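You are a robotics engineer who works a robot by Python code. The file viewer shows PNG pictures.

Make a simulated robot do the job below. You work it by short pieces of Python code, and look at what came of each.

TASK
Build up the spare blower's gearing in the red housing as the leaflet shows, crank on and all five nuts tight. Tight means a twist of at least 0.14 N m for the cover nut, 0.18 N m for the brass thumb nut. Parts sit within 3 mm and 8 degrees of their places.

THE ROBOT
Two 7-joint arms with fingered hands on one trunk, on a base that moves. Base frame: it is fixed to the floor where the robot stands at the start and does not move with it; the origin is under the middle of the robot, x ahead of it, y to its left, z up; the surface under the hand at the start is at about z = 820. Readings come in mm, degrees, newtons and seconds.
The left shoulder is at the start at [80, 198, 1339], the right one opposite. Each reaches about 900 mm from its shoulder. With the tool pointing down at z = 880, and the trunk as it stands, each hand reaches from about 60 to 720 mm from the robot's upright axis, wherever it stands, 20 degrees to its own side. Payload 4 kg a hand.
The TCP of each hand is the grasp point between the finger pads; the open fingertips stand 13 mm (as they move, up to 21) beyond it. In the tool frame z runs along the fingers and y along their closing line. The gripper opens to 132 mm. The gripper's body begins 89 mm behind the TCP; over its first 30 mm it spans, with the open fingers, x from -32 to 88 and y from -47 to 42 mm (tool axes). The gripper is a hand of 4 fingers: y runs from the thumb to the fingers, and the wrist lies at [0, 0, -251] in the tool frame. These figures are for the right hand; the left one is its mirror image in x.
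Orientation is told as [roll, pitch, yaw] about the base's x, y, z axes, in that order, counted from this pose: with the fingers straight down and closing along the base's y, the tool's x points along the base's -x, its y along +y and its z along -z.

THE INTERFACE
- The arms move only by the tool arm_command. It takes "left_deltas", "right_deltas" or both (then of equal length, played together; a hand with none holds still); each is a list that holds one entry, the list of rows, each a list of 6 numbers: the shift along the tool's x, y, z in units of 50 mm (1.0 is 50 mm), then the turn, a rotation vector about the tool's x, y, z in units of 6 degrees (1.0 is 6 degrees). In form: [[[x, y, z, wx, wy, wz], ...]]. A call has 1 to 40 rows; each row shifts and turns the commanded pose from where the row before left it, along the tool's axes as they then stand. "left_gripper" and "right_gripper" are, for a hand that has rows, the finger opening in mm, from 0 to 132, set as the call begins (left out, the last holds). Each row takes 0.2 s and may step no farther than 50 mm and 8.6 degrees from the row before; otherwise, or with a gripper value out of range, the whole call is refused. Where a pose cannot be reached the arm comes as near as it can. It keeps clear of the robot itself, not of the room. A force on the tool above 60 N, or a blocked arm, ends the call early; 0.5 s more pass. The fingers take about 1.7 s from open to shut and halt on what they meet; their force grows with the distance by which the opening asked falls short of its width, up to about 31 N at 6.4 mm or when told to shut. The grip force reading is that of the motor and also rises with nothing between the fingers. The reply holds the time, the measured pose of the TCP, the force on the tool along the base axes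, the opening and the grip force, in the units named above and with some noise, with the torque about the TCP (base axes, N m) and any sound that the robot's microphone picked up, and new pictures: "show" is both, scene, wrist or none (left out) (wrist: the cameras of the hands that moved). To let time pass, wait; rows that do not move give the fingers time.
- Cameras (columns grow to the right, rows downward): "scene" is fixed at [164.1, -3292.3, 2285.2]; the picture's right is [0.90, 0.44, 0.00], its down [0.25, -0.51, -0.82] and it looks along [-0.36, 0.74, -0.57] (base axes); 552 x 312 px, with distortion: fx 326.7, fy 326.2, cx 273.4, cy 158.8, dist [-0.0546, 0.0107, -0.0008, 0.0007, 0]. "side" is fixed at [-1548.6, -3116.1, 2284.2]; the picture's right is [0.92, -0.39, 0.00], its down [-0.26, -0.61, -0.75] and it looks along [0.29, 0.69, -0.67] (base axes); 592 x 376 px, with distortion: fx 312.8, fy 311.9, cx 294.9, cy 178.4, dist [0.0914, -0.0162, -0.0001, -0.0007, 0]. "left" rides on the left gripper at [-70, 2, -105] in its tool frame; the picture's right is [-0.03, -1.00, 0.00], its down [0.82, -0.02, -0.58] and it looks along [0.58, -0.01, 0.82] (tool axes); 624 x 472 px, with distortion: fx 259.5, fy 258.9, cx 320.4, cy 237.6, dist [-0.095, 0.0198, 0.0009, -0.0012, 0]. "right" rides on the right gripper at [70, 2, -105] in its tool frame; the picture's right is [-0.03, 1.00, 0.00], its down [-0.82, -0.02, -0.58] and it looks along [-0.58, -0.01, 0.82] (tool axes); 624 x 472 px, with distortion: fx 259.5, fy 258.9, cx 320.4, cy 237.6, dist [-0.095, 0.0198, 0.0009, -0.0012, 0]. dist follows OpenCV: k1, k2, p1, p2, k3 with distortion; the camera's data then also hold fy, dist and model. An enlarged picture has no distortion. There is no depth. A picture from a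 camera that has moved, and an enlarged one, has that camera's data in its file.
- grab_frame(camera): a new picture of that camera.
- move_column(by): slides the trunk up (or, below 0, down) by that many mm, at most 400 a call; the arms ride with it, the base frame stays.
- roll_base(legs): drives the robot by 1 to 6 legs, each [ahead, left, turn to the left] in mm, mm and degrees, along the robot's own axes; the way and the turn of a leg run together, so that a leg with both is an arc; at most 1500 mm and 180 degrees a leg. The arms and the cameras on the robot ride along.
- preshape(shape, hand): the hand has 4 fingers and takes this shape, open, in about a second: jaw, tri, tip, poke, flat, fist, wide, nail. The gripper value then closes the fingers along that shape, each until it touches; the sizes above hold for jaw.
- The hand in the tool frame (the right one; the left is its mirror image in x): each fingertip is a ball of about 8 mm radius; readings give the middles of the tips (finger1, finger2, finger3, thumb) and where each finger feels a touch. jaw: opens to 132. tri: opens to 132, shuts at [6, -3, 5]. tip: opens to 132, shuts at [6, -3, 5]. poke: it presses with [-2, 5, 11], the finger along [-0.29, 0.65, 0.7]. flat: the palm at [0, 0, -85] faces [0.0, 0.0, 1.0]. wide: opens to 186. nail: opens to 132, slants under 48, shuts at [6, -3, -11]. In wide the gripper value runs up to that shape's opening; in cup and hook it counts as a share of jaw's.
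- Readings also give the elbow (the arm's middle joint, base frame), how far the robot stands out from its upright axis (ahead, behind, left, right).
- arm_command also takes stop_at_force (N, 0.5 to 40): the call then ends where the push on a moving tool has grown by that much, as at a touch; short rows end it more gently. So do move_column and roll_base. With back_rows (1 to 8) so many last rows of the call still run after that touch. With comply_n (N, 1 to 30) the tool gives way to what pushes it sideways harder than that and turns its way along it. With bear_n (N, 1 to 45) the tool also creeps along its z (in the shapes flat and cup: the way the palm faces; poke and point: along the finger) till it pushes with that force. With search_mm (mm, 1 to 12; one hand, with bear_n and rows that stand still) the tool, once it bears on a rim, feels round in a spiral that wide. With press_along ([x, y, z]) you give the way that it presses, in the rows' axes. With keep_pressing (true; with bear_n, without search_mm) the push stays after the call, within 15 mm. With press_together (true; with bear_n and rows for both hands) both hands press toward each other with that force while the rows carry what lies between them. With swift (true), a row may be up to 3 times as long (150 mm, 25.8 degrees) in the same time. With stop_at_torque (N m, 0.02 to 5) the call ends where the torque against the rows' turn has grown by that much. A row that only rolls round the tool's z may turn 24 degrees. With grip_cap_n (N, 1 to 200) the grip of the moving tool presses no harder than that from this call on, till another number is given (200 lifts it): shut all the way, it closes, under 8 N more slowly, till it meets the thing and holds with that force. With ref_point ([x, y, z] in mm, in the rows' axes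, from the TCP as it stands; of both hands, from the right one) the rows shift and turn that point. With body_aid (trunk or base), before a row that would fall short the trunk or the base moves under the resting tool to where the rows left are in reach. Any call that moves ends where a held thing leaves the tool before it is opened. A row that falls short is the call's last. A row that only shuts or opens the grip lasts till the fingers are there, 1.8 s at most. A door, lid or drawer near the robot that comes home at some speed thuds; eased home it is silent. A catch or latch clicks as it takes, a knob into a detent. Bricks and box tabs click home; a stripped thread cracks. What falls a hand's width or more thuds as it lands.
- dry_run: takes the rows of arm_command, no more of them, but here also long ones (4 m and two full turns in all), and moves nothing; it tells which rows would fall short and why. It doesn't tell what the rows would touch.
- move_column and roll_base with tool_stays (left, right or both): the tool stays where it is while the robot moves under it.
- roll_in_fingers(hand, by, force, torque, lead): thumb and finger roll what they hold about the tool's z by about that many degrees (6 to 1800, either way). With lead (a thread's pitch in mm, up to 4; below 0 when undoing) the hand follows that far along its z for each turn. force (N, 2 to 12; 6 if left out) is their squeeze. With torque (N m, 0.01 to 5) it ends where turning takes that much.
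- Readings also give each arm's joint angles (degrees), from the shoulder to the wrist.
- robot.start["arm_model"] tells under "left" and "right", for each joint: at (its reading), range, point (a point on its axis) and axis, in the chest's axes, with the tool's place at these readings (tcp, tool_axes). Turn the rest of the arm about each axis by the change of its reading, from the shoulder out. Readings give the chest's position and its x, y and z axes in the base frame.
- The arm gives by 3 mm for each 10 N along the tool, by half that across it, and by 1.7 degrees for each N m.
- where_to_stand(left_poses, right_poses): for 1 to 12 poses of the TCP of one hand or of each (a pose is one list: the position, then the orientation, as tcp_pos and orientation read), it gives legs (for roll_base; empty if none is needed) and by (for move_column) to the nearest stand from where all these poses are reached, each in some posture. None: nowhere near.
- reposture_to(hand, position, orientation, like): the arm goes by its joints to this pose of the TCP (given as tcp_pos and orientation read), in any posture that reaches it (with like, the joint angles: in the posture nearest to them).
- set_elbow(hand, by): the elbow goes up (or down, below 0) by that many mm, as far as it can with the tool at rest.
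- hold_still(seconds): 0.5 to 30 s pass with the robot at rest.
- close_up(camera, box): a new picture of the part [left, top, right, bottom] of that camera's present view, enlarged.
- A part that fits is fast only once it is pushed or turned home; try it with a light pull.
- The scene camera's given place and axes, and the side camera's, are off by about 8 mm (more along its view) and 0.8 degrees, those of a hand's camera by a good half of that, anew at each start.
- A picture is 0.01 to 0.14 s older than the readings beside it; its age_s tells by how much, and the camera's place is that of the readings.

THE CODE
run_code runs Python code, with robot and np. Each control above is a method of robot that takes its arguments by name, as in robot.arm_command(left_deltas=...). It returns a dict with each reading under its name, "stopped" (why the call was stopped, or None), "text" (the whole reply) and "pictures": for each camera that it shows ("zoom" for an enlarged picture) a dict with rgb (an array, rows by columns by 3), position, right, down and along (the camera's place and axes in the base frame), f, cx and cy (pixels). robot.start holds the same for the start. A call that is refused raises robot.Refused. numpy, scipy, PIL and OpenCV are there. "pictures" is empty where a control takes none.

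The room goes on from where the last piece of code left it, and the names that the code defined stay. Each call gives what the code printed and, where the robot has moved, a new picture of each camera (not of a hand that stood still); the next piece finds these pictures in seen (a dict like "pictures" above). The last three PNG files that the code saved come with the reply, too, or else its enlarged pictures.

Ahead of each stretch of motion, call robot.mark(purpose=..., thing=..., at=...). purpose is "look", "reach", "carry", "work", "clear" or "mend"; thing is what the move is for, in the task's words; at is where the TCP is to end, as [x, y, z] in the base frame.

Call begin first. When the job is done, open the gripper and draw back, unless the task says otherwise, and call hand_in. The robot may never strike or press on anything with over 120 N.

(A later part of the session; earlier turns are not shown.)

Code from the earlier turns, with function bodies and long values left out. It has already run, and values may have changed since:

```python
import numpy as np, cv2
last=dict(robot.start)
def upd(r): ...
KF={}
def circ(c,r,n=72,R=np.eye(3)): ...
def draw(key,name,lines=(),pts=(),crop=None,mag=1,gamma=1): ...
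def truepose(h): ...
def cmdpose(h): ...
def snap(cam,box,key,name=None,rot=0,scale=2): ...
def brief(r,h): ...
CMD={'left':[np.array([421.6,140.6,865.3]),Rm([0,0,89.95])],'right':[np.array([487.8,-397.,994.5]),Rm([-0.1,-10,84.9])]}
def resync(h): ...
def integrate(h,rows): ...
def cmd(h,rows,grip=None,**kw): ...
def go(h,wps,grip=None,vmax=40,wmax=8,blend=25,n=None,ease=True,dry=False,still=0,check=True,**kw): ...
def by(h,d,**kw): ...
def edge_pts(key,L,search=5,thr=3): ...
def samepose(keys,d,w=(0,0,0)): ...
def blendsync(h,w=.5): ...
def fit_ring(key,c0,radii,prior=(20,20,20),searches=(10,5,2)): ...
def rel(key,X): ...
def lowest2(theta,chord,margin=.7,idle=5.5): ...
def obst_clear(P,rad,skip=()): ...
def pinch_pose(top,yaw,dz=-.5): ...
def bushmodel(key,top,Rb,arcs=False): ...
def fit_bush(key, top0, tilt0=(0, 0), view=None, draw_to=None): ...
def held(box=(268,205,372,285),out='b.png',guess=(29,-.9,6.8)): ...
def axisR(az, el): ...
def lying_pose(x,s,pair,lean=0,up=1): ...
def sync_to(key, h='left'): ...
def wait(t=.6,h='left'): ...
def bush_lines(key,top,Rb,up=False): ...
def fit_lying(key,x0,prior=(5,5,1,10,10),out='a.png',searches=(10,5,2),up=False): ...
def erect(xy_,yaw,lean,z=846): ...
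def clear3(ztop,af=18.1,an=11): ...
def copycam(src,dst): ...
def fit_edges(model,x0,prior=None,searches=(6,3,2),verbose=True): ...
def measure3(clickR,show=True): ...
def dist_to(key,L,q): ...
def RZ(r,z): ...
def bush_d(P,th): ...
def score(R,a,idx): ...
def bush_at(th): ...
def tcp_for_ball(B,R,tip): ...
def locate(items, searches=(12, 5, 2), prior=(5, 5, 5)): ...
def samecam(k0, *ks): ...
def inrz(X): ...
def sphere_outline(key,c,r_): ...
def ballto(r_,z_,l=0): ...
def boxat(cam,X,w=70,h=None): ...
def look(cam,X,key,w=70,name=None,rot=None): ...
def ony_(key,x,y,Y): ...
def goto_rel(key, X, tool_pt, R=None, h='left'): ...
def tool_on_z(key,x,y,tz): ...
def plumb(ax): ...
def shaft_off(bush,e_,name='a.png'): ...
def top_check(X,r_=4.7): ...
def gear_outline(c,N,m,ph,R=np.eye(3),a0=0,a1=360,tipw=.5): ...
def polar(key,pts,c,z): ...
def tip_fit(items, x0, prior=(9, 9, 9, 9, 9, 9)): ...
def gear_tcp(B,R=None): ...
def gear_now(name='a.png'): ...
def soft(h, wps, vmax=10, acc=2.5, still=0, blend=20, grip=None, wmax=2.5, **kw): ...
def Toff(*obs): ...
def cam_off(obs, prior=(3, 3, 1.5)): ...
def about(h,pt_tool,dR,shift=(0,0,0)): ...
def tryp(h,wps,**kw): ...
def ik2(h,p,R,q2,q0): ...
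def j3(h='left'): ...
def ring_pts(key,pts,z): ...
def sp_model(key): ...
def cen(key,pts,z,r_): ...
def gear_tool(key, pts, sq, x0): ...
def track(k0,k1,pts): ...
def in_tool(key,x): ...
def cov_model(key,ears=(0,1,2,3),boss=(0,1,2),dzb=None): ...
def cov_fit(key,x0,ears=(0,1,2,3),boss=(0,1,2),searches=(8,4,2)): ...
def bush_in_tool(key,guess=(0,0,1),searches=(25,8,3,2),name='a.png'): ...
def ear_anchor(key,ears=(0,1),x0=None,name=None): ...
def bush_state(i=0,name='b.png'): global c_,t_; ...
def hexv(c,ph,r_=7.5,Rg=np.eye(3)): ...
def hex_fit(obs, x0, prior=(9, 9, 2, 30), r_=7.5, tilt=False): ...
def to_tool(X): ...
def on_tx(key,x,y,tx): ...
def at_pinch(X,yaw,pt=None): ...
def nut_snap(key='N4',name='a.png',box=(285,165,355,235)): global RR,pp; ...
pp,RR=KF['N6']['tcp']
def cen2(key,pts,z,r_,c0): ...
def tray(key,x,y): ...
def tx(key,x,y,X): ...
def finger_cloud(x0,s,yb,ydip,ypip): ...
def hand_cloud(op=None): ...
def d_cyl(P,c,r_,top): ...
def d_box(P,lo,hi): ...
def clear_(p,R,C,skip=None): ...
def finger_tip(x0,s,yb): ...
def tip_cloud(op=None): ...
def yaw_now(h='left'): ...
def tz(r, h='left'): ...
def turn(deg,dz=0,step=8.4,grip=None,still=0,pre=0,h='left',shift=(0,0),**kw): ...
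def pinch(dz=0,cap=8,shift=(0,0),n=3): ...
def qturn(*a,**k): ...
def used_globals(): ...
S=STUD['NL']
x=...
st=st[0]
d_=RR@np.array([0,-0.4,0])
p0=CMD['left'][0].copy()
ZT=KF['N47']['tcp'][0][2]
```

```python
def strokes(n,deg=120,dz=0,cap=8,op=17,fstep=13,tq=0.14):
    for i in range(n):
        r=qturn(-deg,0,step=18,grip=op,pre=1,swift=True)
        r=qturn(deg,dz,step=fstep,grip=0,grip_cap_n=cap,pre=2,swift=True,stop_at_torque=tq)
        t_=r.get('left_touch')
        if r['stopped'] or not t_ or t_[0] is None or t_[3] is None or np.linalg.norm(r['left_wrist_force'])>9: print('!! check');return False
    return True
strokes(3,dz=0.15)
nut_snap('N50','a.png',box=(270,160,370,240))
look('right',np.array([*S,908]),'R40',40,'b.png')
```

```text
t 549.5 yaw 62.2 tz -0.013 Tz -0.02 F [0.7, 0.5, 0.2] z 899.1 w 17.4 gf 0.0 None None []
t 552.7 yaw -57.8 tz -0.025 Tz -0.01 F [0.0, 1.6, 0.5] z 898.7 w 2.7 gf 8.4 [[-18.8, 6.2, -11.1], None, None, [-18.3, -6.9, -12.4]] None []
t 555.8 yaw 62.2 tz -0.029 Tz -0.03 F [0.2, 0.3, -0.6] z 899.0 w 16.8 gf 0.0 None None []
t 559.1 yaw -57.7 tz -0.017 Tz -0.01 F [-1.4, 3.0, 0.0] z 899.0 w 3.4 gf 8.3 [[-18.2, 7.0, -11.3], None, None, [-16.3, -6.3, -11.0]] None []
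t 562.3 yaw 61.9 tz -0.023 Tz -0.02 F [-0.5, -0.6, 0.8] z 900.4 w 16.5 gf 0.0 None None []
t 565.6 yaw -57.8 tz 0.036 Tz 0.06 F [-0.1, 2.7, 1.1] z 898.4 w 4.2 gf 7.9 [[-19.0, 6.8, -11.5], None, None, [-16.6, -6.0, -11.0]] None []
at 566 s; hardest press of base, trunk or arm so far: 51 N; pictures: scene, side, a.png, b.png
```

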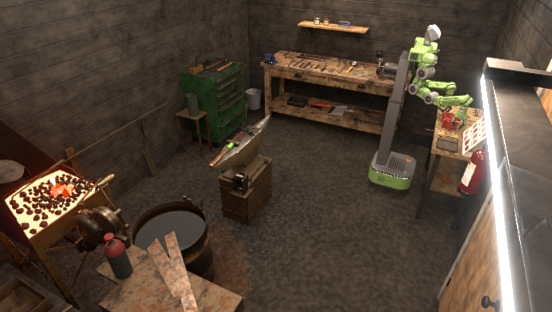

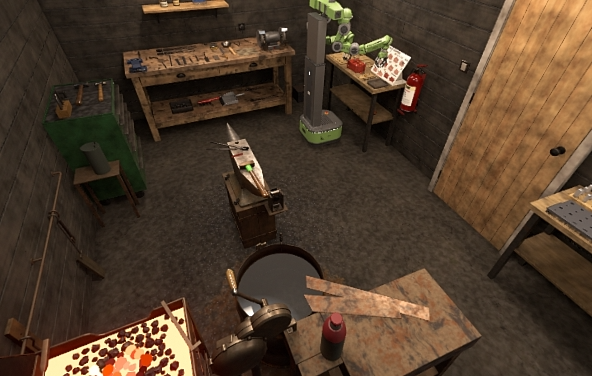

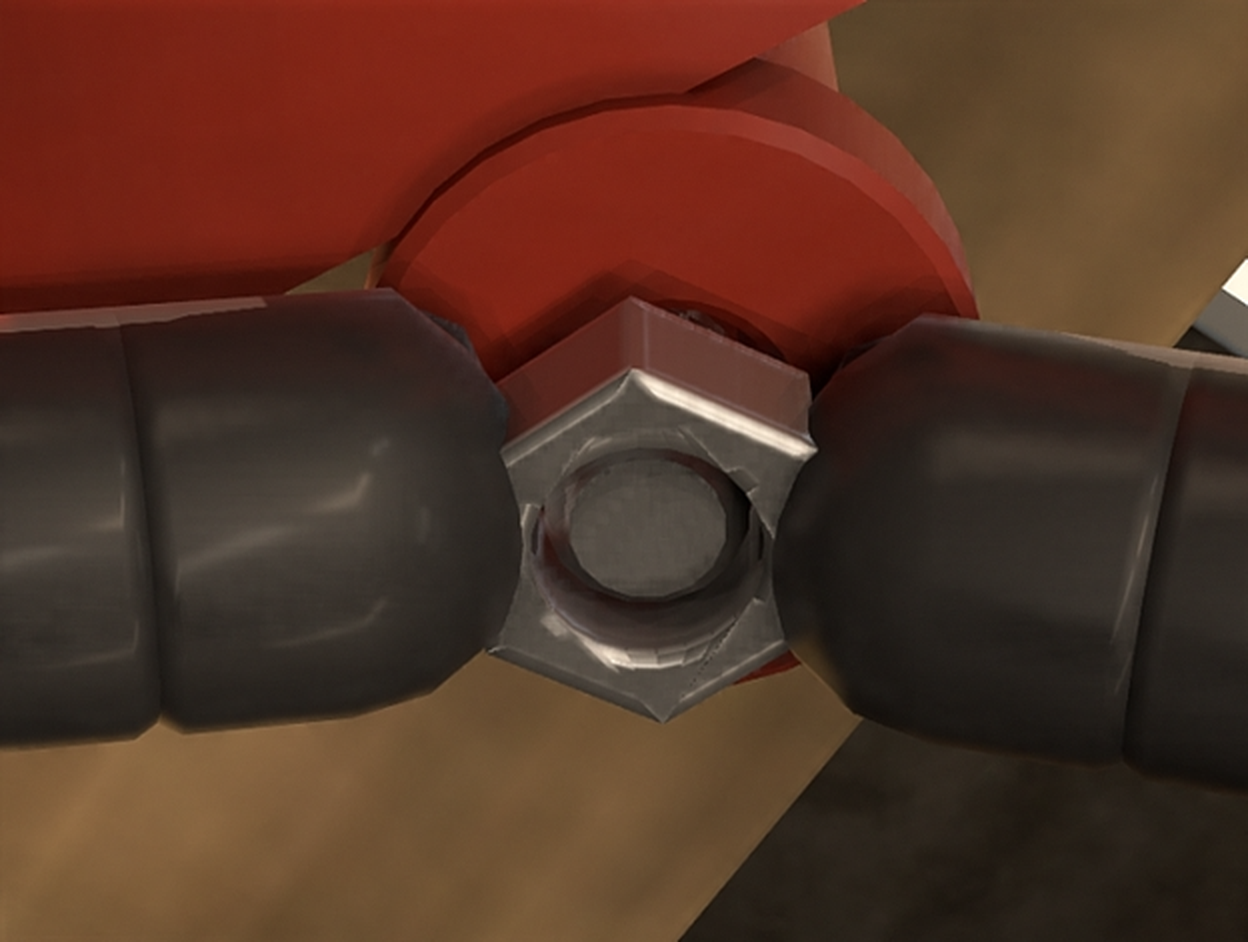

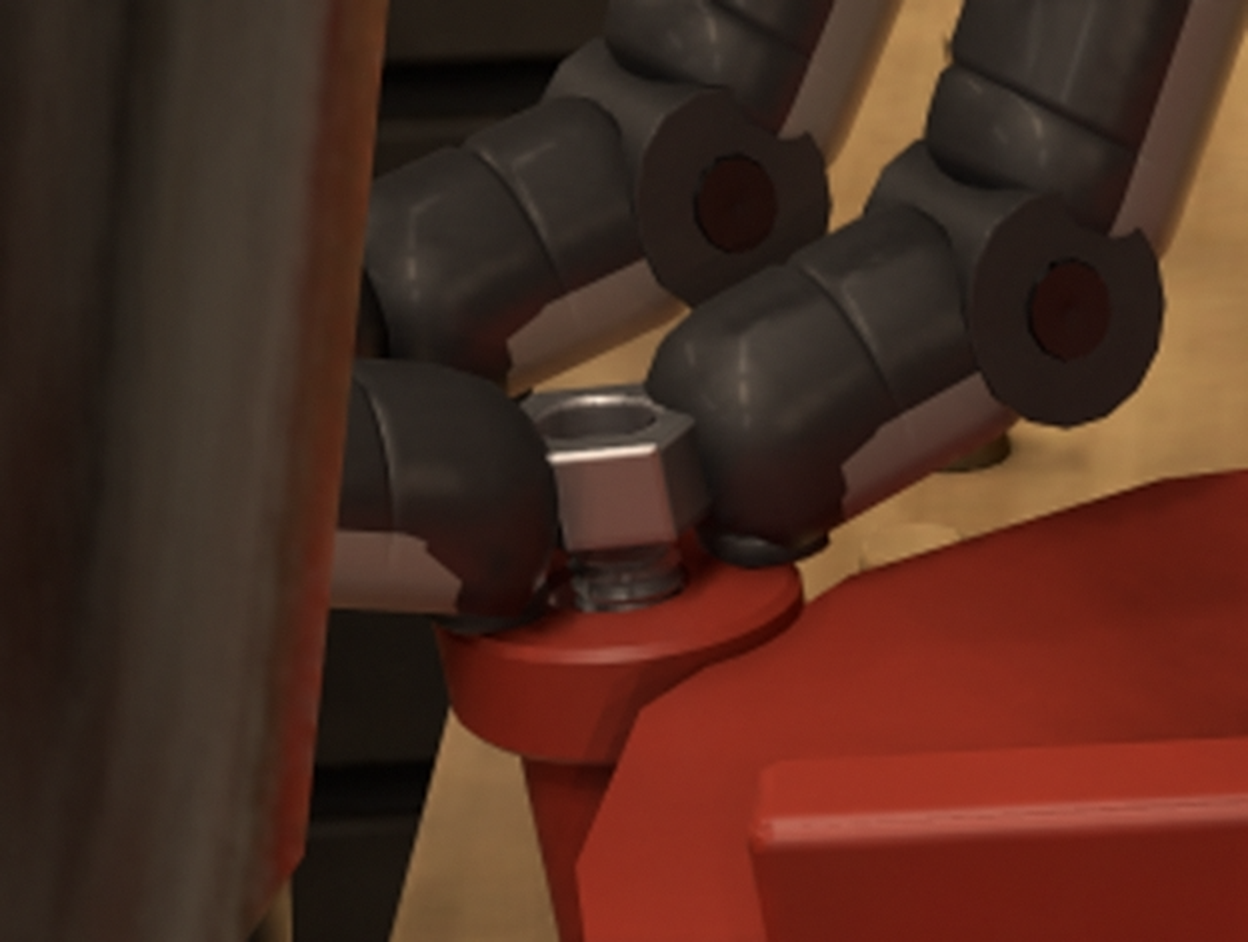

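```python
def strokes(n,deg=120,dz=0,cap=8,op=17,fstep=13,tq=0.14,shift=(0,0)):
    for i in range(n):
        r=qturn(-deg,0,step=18,grip=op,pre=1,swift=True,shift=shift if i==0 else (0,0))
        r=qturn(deg,dz,step=fstep,grip=0,grip_cap_n=cap,pre=2,swift=True,stop_at_torque=tq)
        t_=r.get('left_touch')
        if r['stopped'] or not t_ or t_[0] is None or t_[3] is None or np.linalg.norm(r['left_wrist_force'])>9: print('!! check');return False
    return True
strokes(6,dz=0.12,cap=10,shift=(-0.1,0.4))
nut_snap('N51','a.png',box=(270,160,370,240))
look('right',np.array([*S,908]),'R41',40,'b.png')
```

```text
t 568.7 yaw 62.3 tz -0.029 Tz -0.03 F [0.1, 0.1, 0.5] z 899.8 w 16.7 gf 0.1 None None []
t 571.9 yaw -57.8 tz 0.011 Tz 0.03 F [0.0, 2.0, 0.0] z 898.8 w 4.3 gf 9.4 [[-19.9, 5.8, -11.1], None, None, [-17.4, -6.9, -10.4]] None []
t 575.0 yaw 62.2 tz 0.003 Tz 0.01 F [0.2, 1.2, 0.8] z 899.8 w 17.3 gf 0.0 None None []
t 578.8 yaw -57.6 tz 0.008 Tz 0.03 F [-0.5, 3.1, 0.4] z 898.7 w 4.4 gf 9.6 [[-19.4, 5.6, -11.3], None, None, [-18.0, -6.1, -10.8]] None []
t 581.8 yaw 62.1 tz -0.047 Tz -0.04 F [-0.5, -0.1, -0.7] z 899.5 w 17.4 gf 0.1 None None []
t 585.2 yaw -58.2 tz -0.017 Tz 0.01 F [-0.6, 3.8, 0.9] z 899.7 w 3.7 gf 9.5 [[-19.5, 6.9, -10.6], None, None, [-17.7, -6.5, -11.0]] None []
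t 588.3 yaw 62.2 tz -0.018 Tz -0.03 F [0.3, -0.8, -0.1] z 898.7 w 17.4 gf 0.0 None None []
t 591.8 yaw -58.3 tz 0.001 Tz 0.01 F [-1.4, 3.2, 1.4] z 897.8 w 3.7 gf 10.1 [[-19.4, 6.6, -10.8], None, None, [-17.1, -6.4, -11.6]] None []
t 594.8 yaw 62.4 tz 0.031 Tz 0.03 F [-0.1, -0.3, 0.4] z 899.6 w 17.6 gf 0.1 None None []
t 598.3 yaw -58.2 tz 0.003 Tz 0.05 F [1.1, 3.2, -0.3] z 898.5 w 4.2 gf 9.5 [[-18.9, 5.9, -11.4], None, None, [-17.8, -6.8, -11.0]] None []
t 601.3 yaw 62.1 tz -0.017 Tz -0.02 F [-0.1, -0.5, -0.2] z 899.2 w 17.0 gf 0.0 None None []
t 604.6 yaw -58.4 tz 0.008 Tz 0.01 F [-1.2, 2.2, 0.7] z 898.8 w 4.5 gf 10.1 [[-18.9, 6.9, -10.4], None, None, [-17.8, -6.2, -10.8]] None []
at 605 s; hardest press of base, trunk or arm so far: 51 N; pictures: scene, side, a.png, b.png
```

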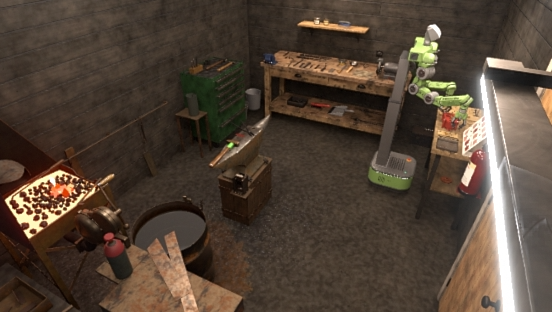

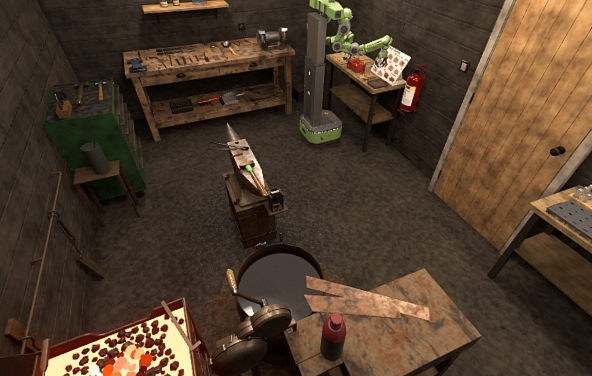

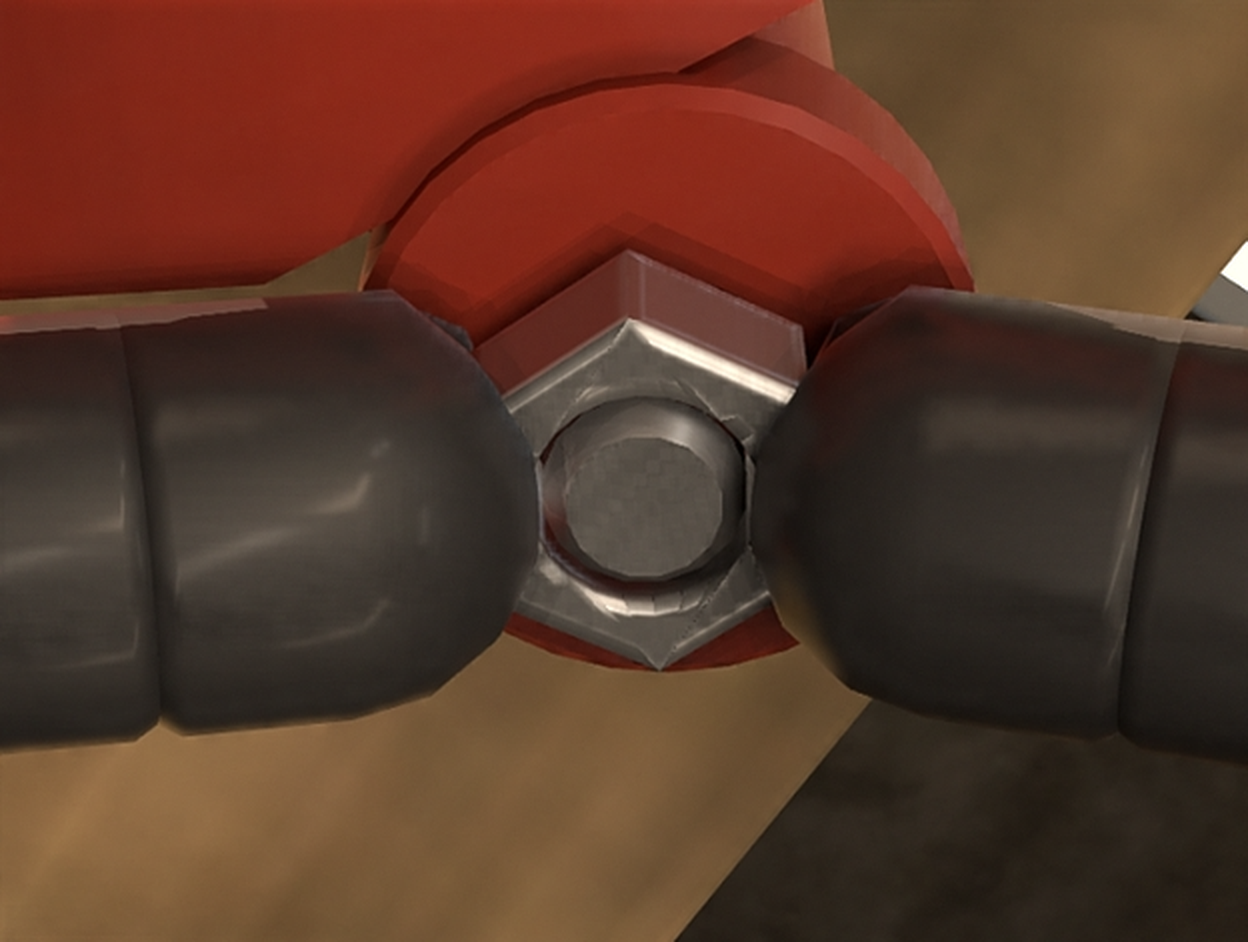

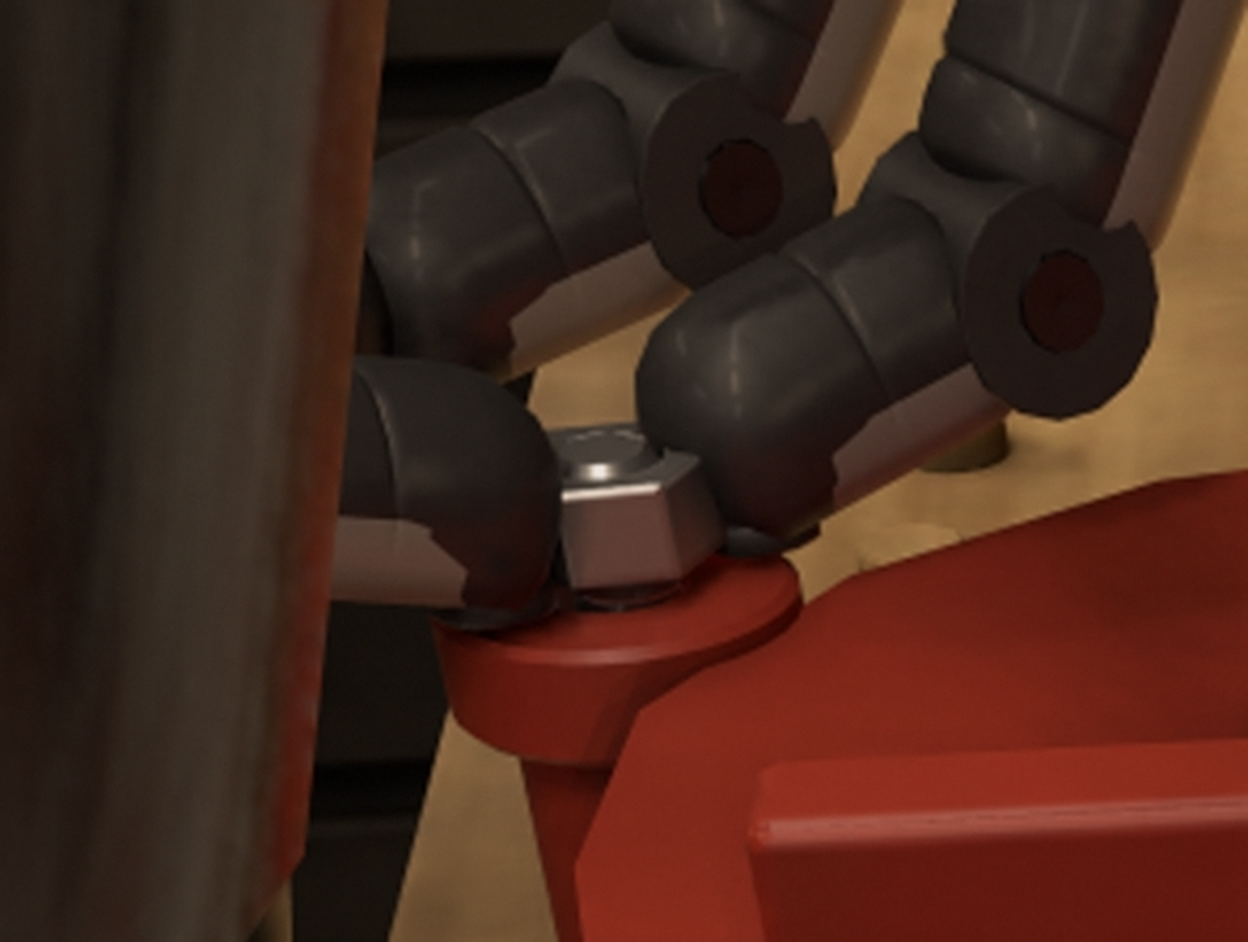

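```python
strokes(4,dz=0.3,cap=14)
nut_snap('N52','a.png',box=(270,160,370,240))
look('right',np.array([*S,908]),'R42',40,'b.png')
```

```text
t 607.9 yaw 62.2 tz 0.014 Tz 0.02 F [-0.3, 0.2, 0.1] z 898.3 w 16.6 gf 0.0 None None []
t 611.2 yaw -58.1 tz 0.018 Tz 0.02 F [-2.0, 3.5, 0.4] z 899.2 w 3.1 gf 13.6 [[-19.6, 6.7, -9.5], None, None, [-17.8, -6.4, -10.1]] None []
t 615.0 yaw 62.0 tz 0.023 Tz 0.02 F [-0.2, -0.7, 0.4] z 897.3 w 16.7 gf 0.1 [[-16.8, 10.0, -3.1], None, None, [-13.9, -11.9, -3.1]] None []
t 618.1 yaw -58.4 tz -0.063 Tz -0.06 F [-2.1, 3.7, -0.7] z 898.0 w 4.2 gf 14.2 [[-19.0, 5.8, -10.1], None, None, [-18.4, -6.9, -9.8]] None []
t 621.2 yaw 62.1 tz -0.031 Tz -0.01 F [-1.4, -0.1, 0.6] z 897.9 w 16.9 gf 0.0 None None []
t 624.5 yaw -58.1 tz 0.022 Tz 0.03 F [-0.5, 1.7, 0.0] z 898.6 w 3.6 gf 13.9 [[-18.9, 6.6, -9.3], None, None, [-17.5, -7.7, -10.1]] None []
t 627.6 yaw 62.1 tz 0.021 Tz 0.01 F [1.2, 0.9, -0.8] z 898.5 w 17.5 gf 0.1 None None []
t 630.8 yaw -58.4 tz -0.029 Tz -0.04 F [-2.3, 2.6, 1.0] z 899.2 w 3.4 gf 14.0 [[-20.2, 7.1, -7.3], None, None, [-17.8, -5.2, -6.9]] None []
at 631 s; hardest press of base, trunk or arm so far: 51 N; pictures: scene, side, a.png, b.png
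```

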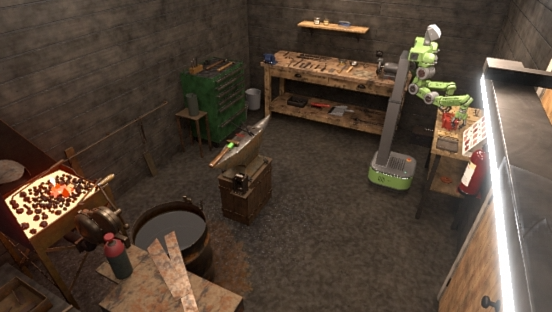

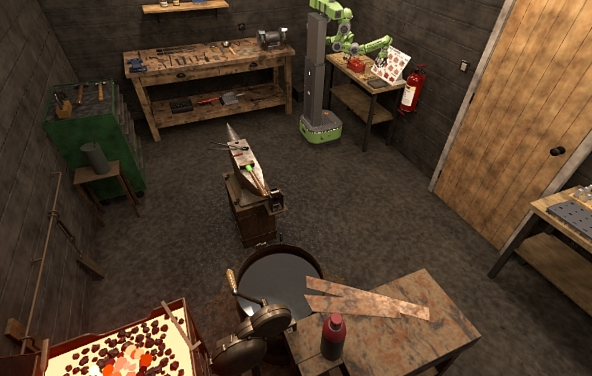

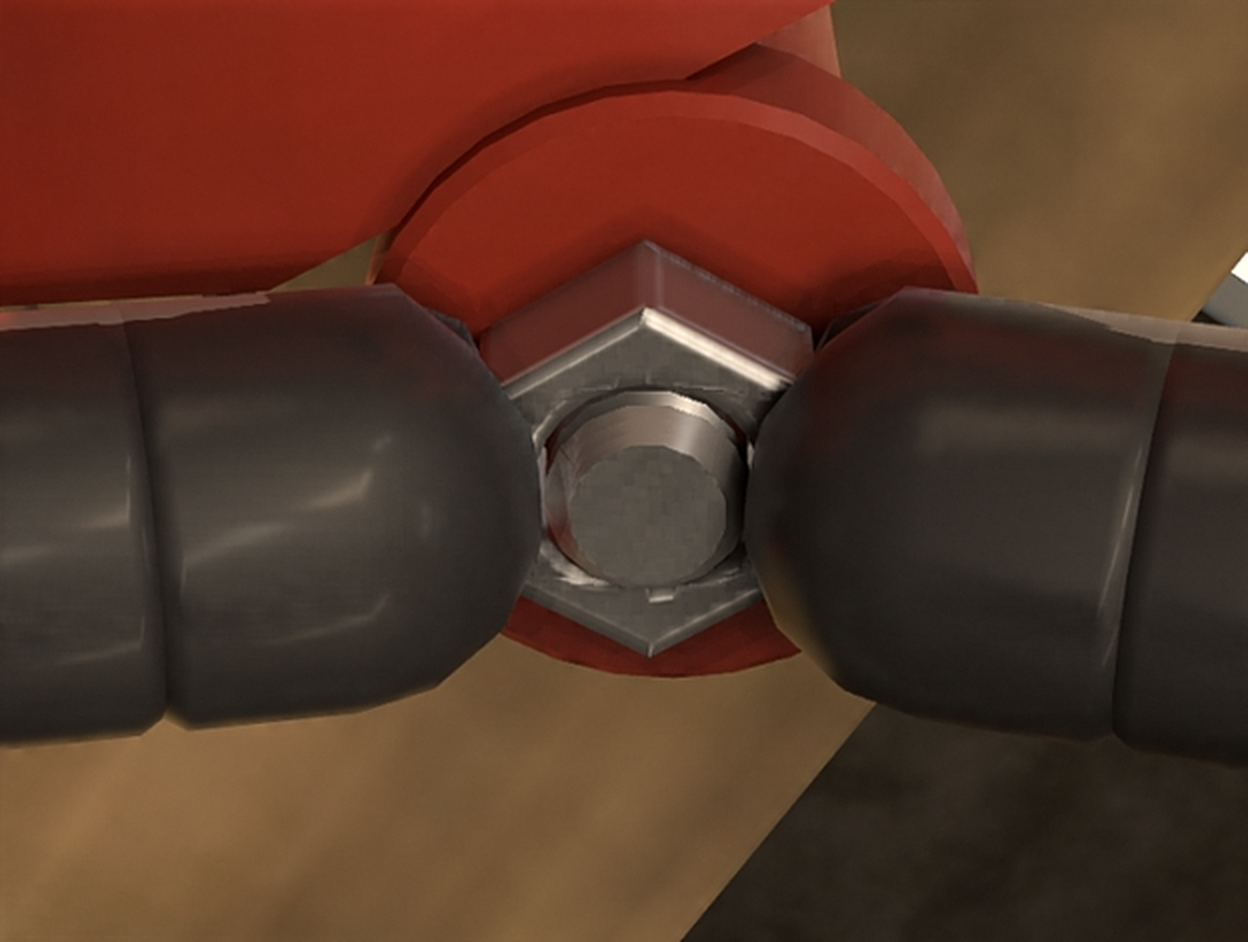

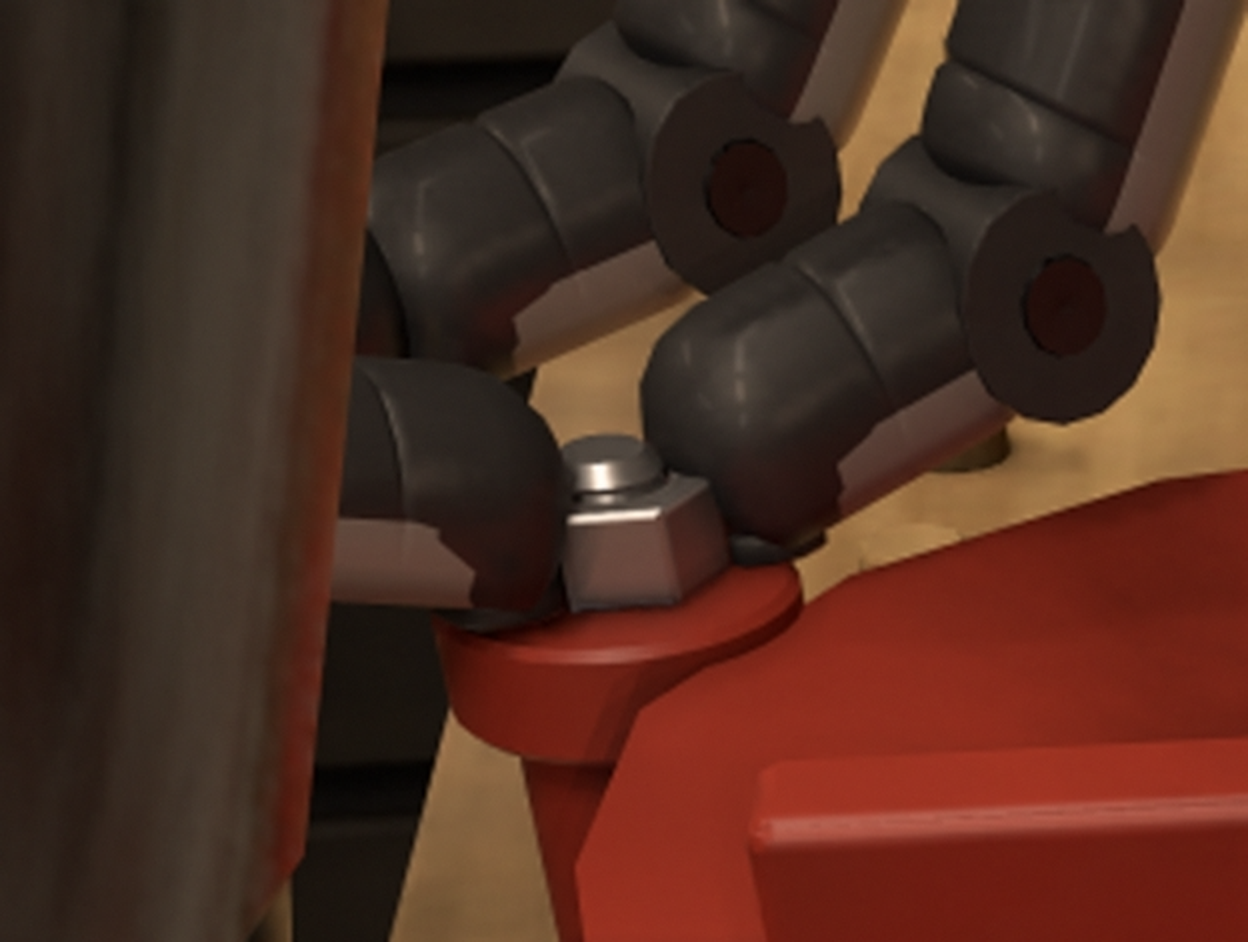

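```python
def hard(deg=120,tq=0.17,step=6,back=None):
    r=qturn(-(deg if back is None else back),0,step=18,grip=17,pre=1,swift=True)
    r=qturn(deg,0,step=step,grip=0,grip_cap_n=200,pre=3,stop_at_torque=tq);return r
r=hard()
nut_snap('N53','a.png',box=(270,160,370,240))
look('right',np.array([*S,908]),'R43',40,'b.png')
```

```text
t 633.9 yaw 62.0 tz 0.051 Tz 0.04 F [0.2, -0.9, -0.1] z 898.4 w 16.8 gf 0.1 None None []
t 639.5 yaw -58.1 tz 0.021 Tz 0.04 F [-0.9, 3.5, 5.2] z 899.3 w 2.2 gf 31.3 [[-17.8, 5.7, -3.7], None, None, [-18.3, -6.9, -5.1]] None []
at 640 s; hardest press of base, trunk or arm so far: 51 N; pictures: scene, side, a.png, b.png
```

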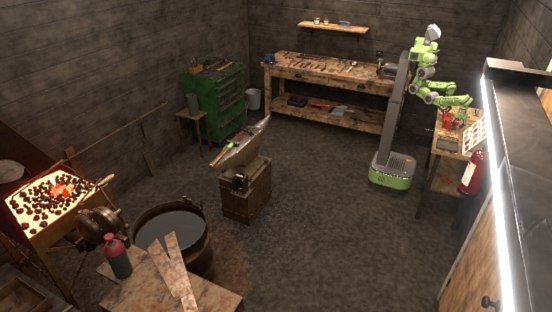

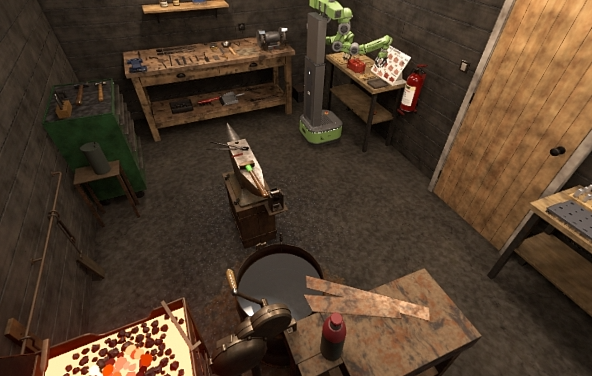

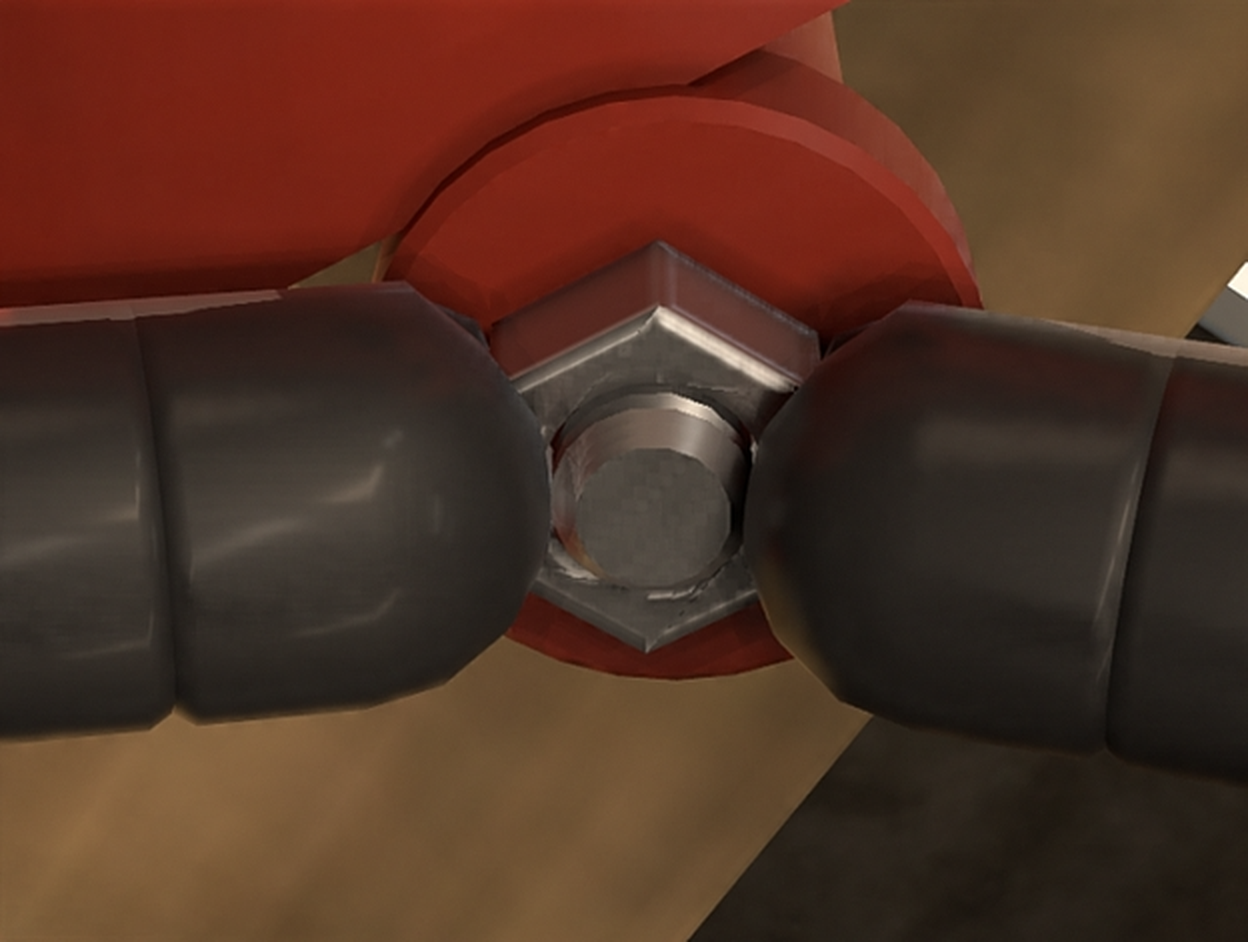

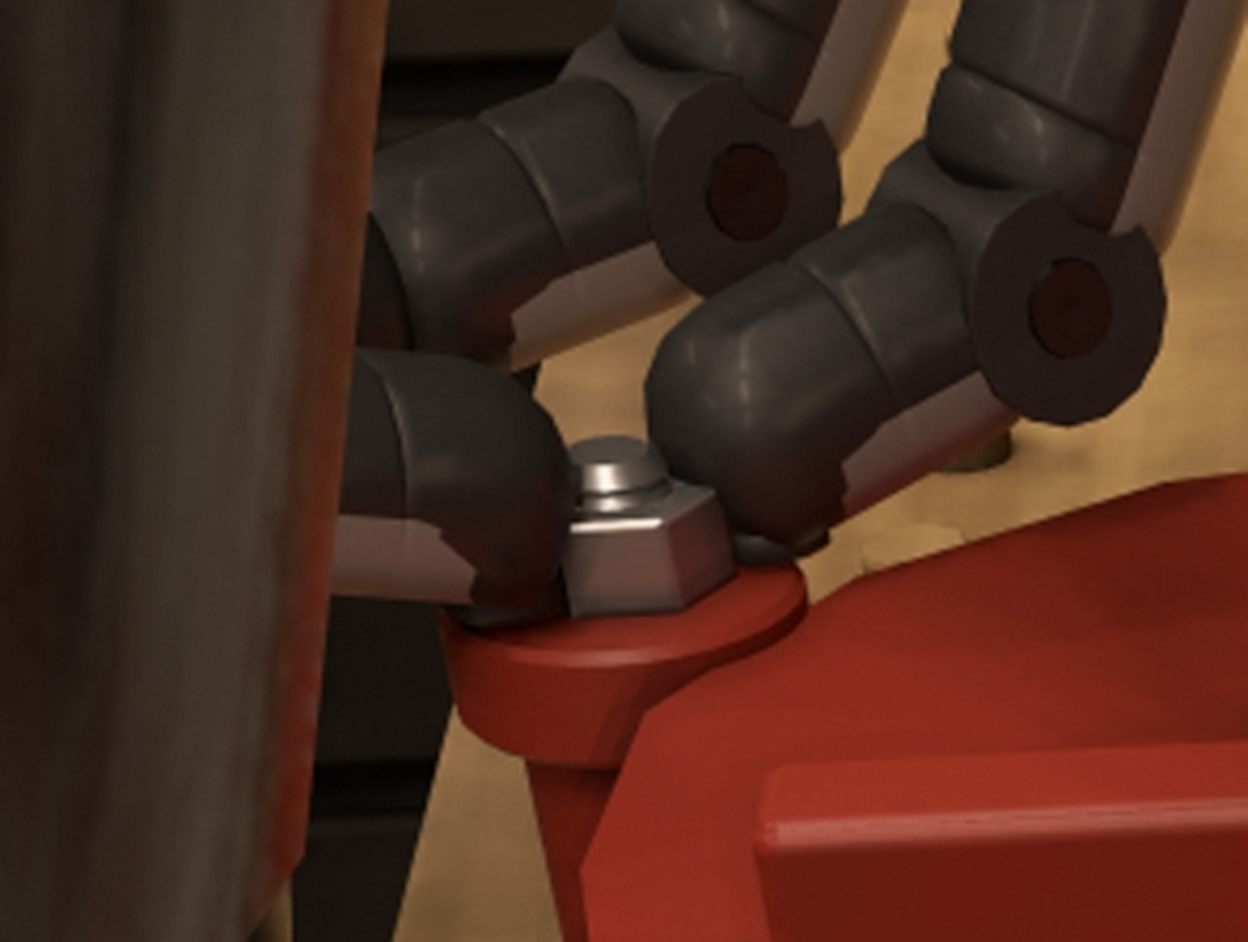

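```python
r=hard(120,0.19,step=4)
r=upd(robot.hold_still(seconds=.5));print('tz %.3f'%tz(r),r['left_ft_torque'],r['left_mean force'])
nut_snap('N54','a.png',box=(270,160,370,240))
```

```text
t 643.8 yaw 62.1 tz -0.003 Tz 0.0 F [0.1, 0.5, -0.6] z 898.9 w 16.9 gf 0.1 None None []
t 649.6 yaw -2.7 tz 0.072 Tz 0.06 F [-0.9, -0.6, 1.9] z 899.6 w 1.4 gf 30.7 [[-18.7, 6.7, -4.0], None, None, [-17.6, -7.5, -4.3]] stopped in row 21 (left hand): the torque grew by the amount asked; the commanded pose is now the measured one []
tz 0.070 [-0.03, -0.03, 0.06] [-1.72, -0.16, 1.49]
at 650 s; hardest press of base, trunk or arm so far: 51 N; pictures: scene, left, side, a.png
```

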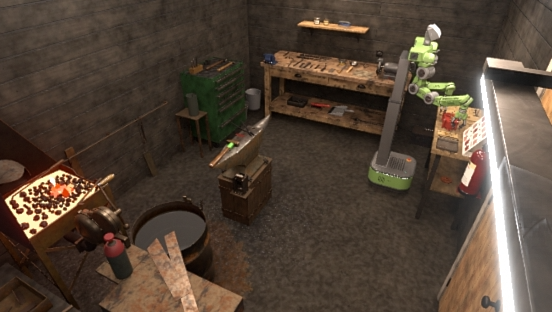

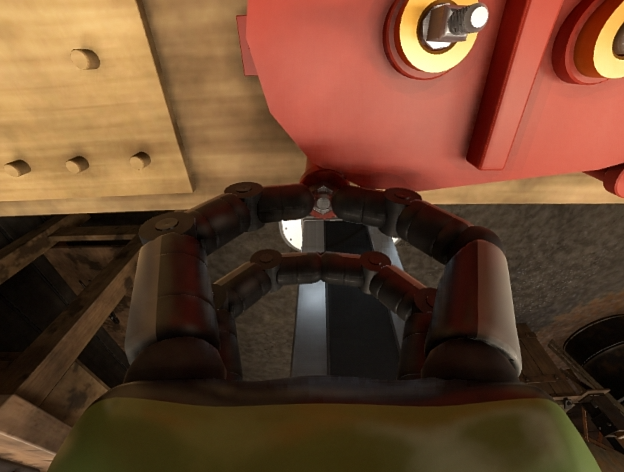

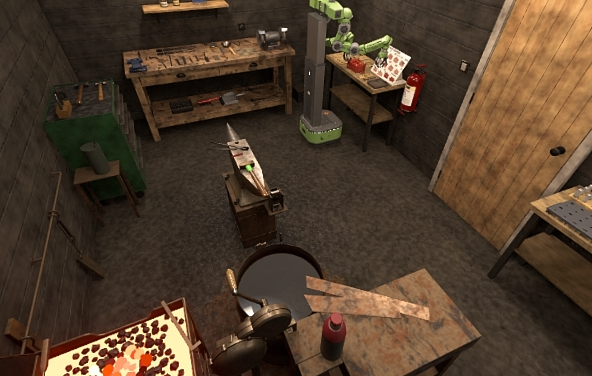

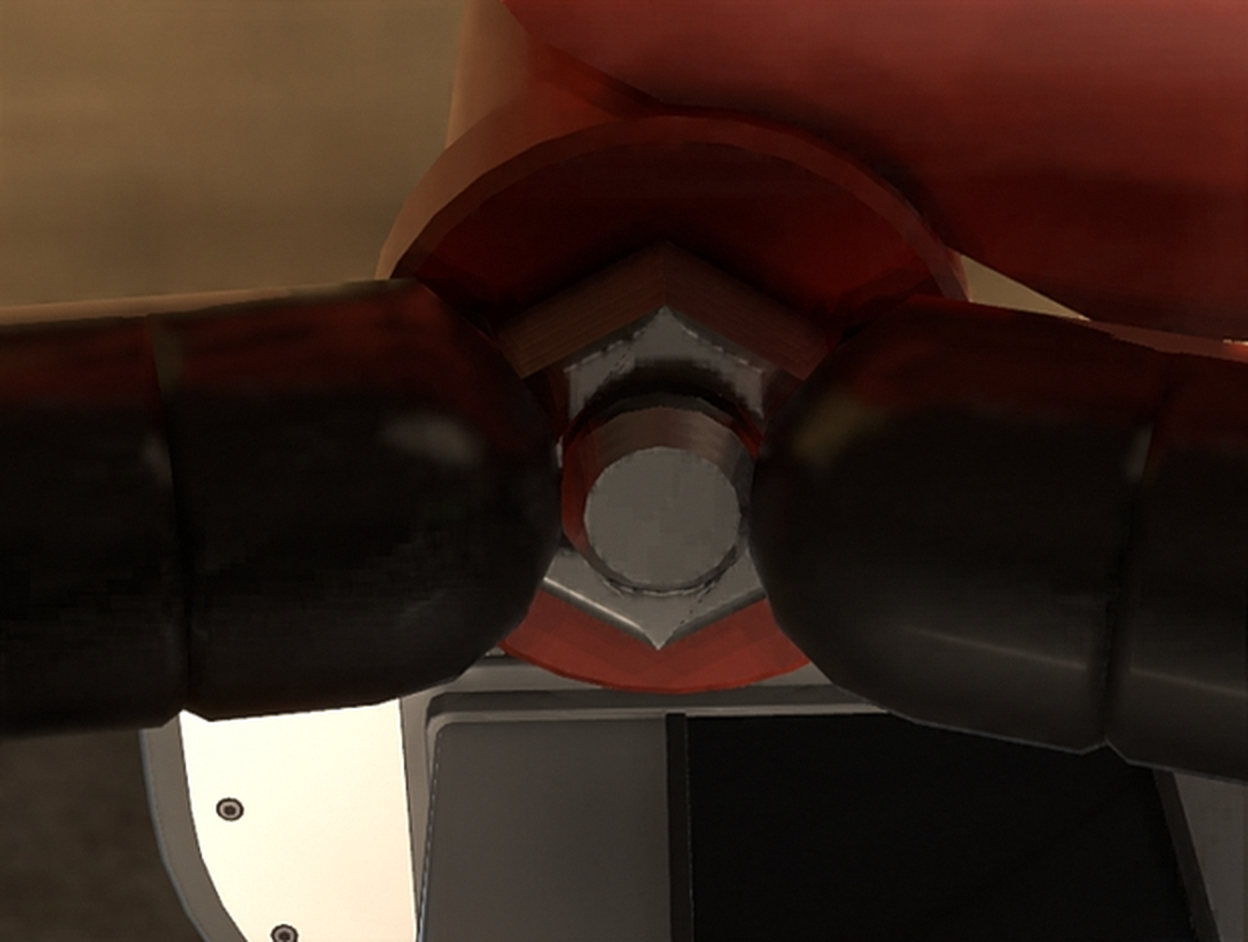

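```python
def proof(target=0.225,n=5,d=3):
    for i in range(n):
        r=qturn(d,0,step=d/2);a=tz(r)
        if a>target-0.02:
            r=upd(robot.hold_still(seconds=.5));b=tz(r);print('   again tz %.3f'%b,r['left_mean force'])
            if (a+b)/2>target-0.01: return True
    return False
print(proof())
nut_snap('N55','a.png',box=(270,160,370,240))
```

```text
t 650.9 yaw -5.7 tz 0.190 Tz 0.18 F [-2.5, -0.3, 1.2] z 900.4 w 1.4 gf 30.5 [[-20.6, 5.5, -4.1], None, None, [-15.2, -6.3, -5.2]] None []
t 651.6 yaw -8.3 tz 0.141 Tz 0.13 F [-3.1, -0.1, 1.0] z 900.6 w 1.4 gf 30.5 [[-20.2, 6.2, -4.4], None, None, [-16.0, -7.1, -3.8]] None []
t 652.2 yaw -11.5 tz 0.221 Tz 0.21 F [-2.4, -0.1, 1.6] z 899.5 w 1.4 gf 31.8 [[-21.5, 5.3, -4.4], None, None, [-16.0, -7.3, -4.4]] None []
   again tz 0.206 [-1.92, -0.06, 1.13]
t 653.4 yaw -14.6 tz 0.199 Tz 0.18 F [-1.4, -0.7, 1.3] z 899.6 w 1.4 gf 31.5 [[-20.8, 5.6, -3.5], None, None, [-15.7, -6.6, -4.7]] None []
t 654.0 yaw -17.2 tz 0.282 Tz 0.25 F [-1.7, -1.3, 2.1] z 899.8 w 1.4 gf 31.0 [[-20.7, 6.0, -4.5], None, None, [-15.5, -6.9, -4.1]] None []
   again tz 0.300 [-1.76, -0.05, 1.22]
True
at 655 s; hardest press of base, trunk or arm so far: 51 N; pictures: scene, left, side, a.png
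```

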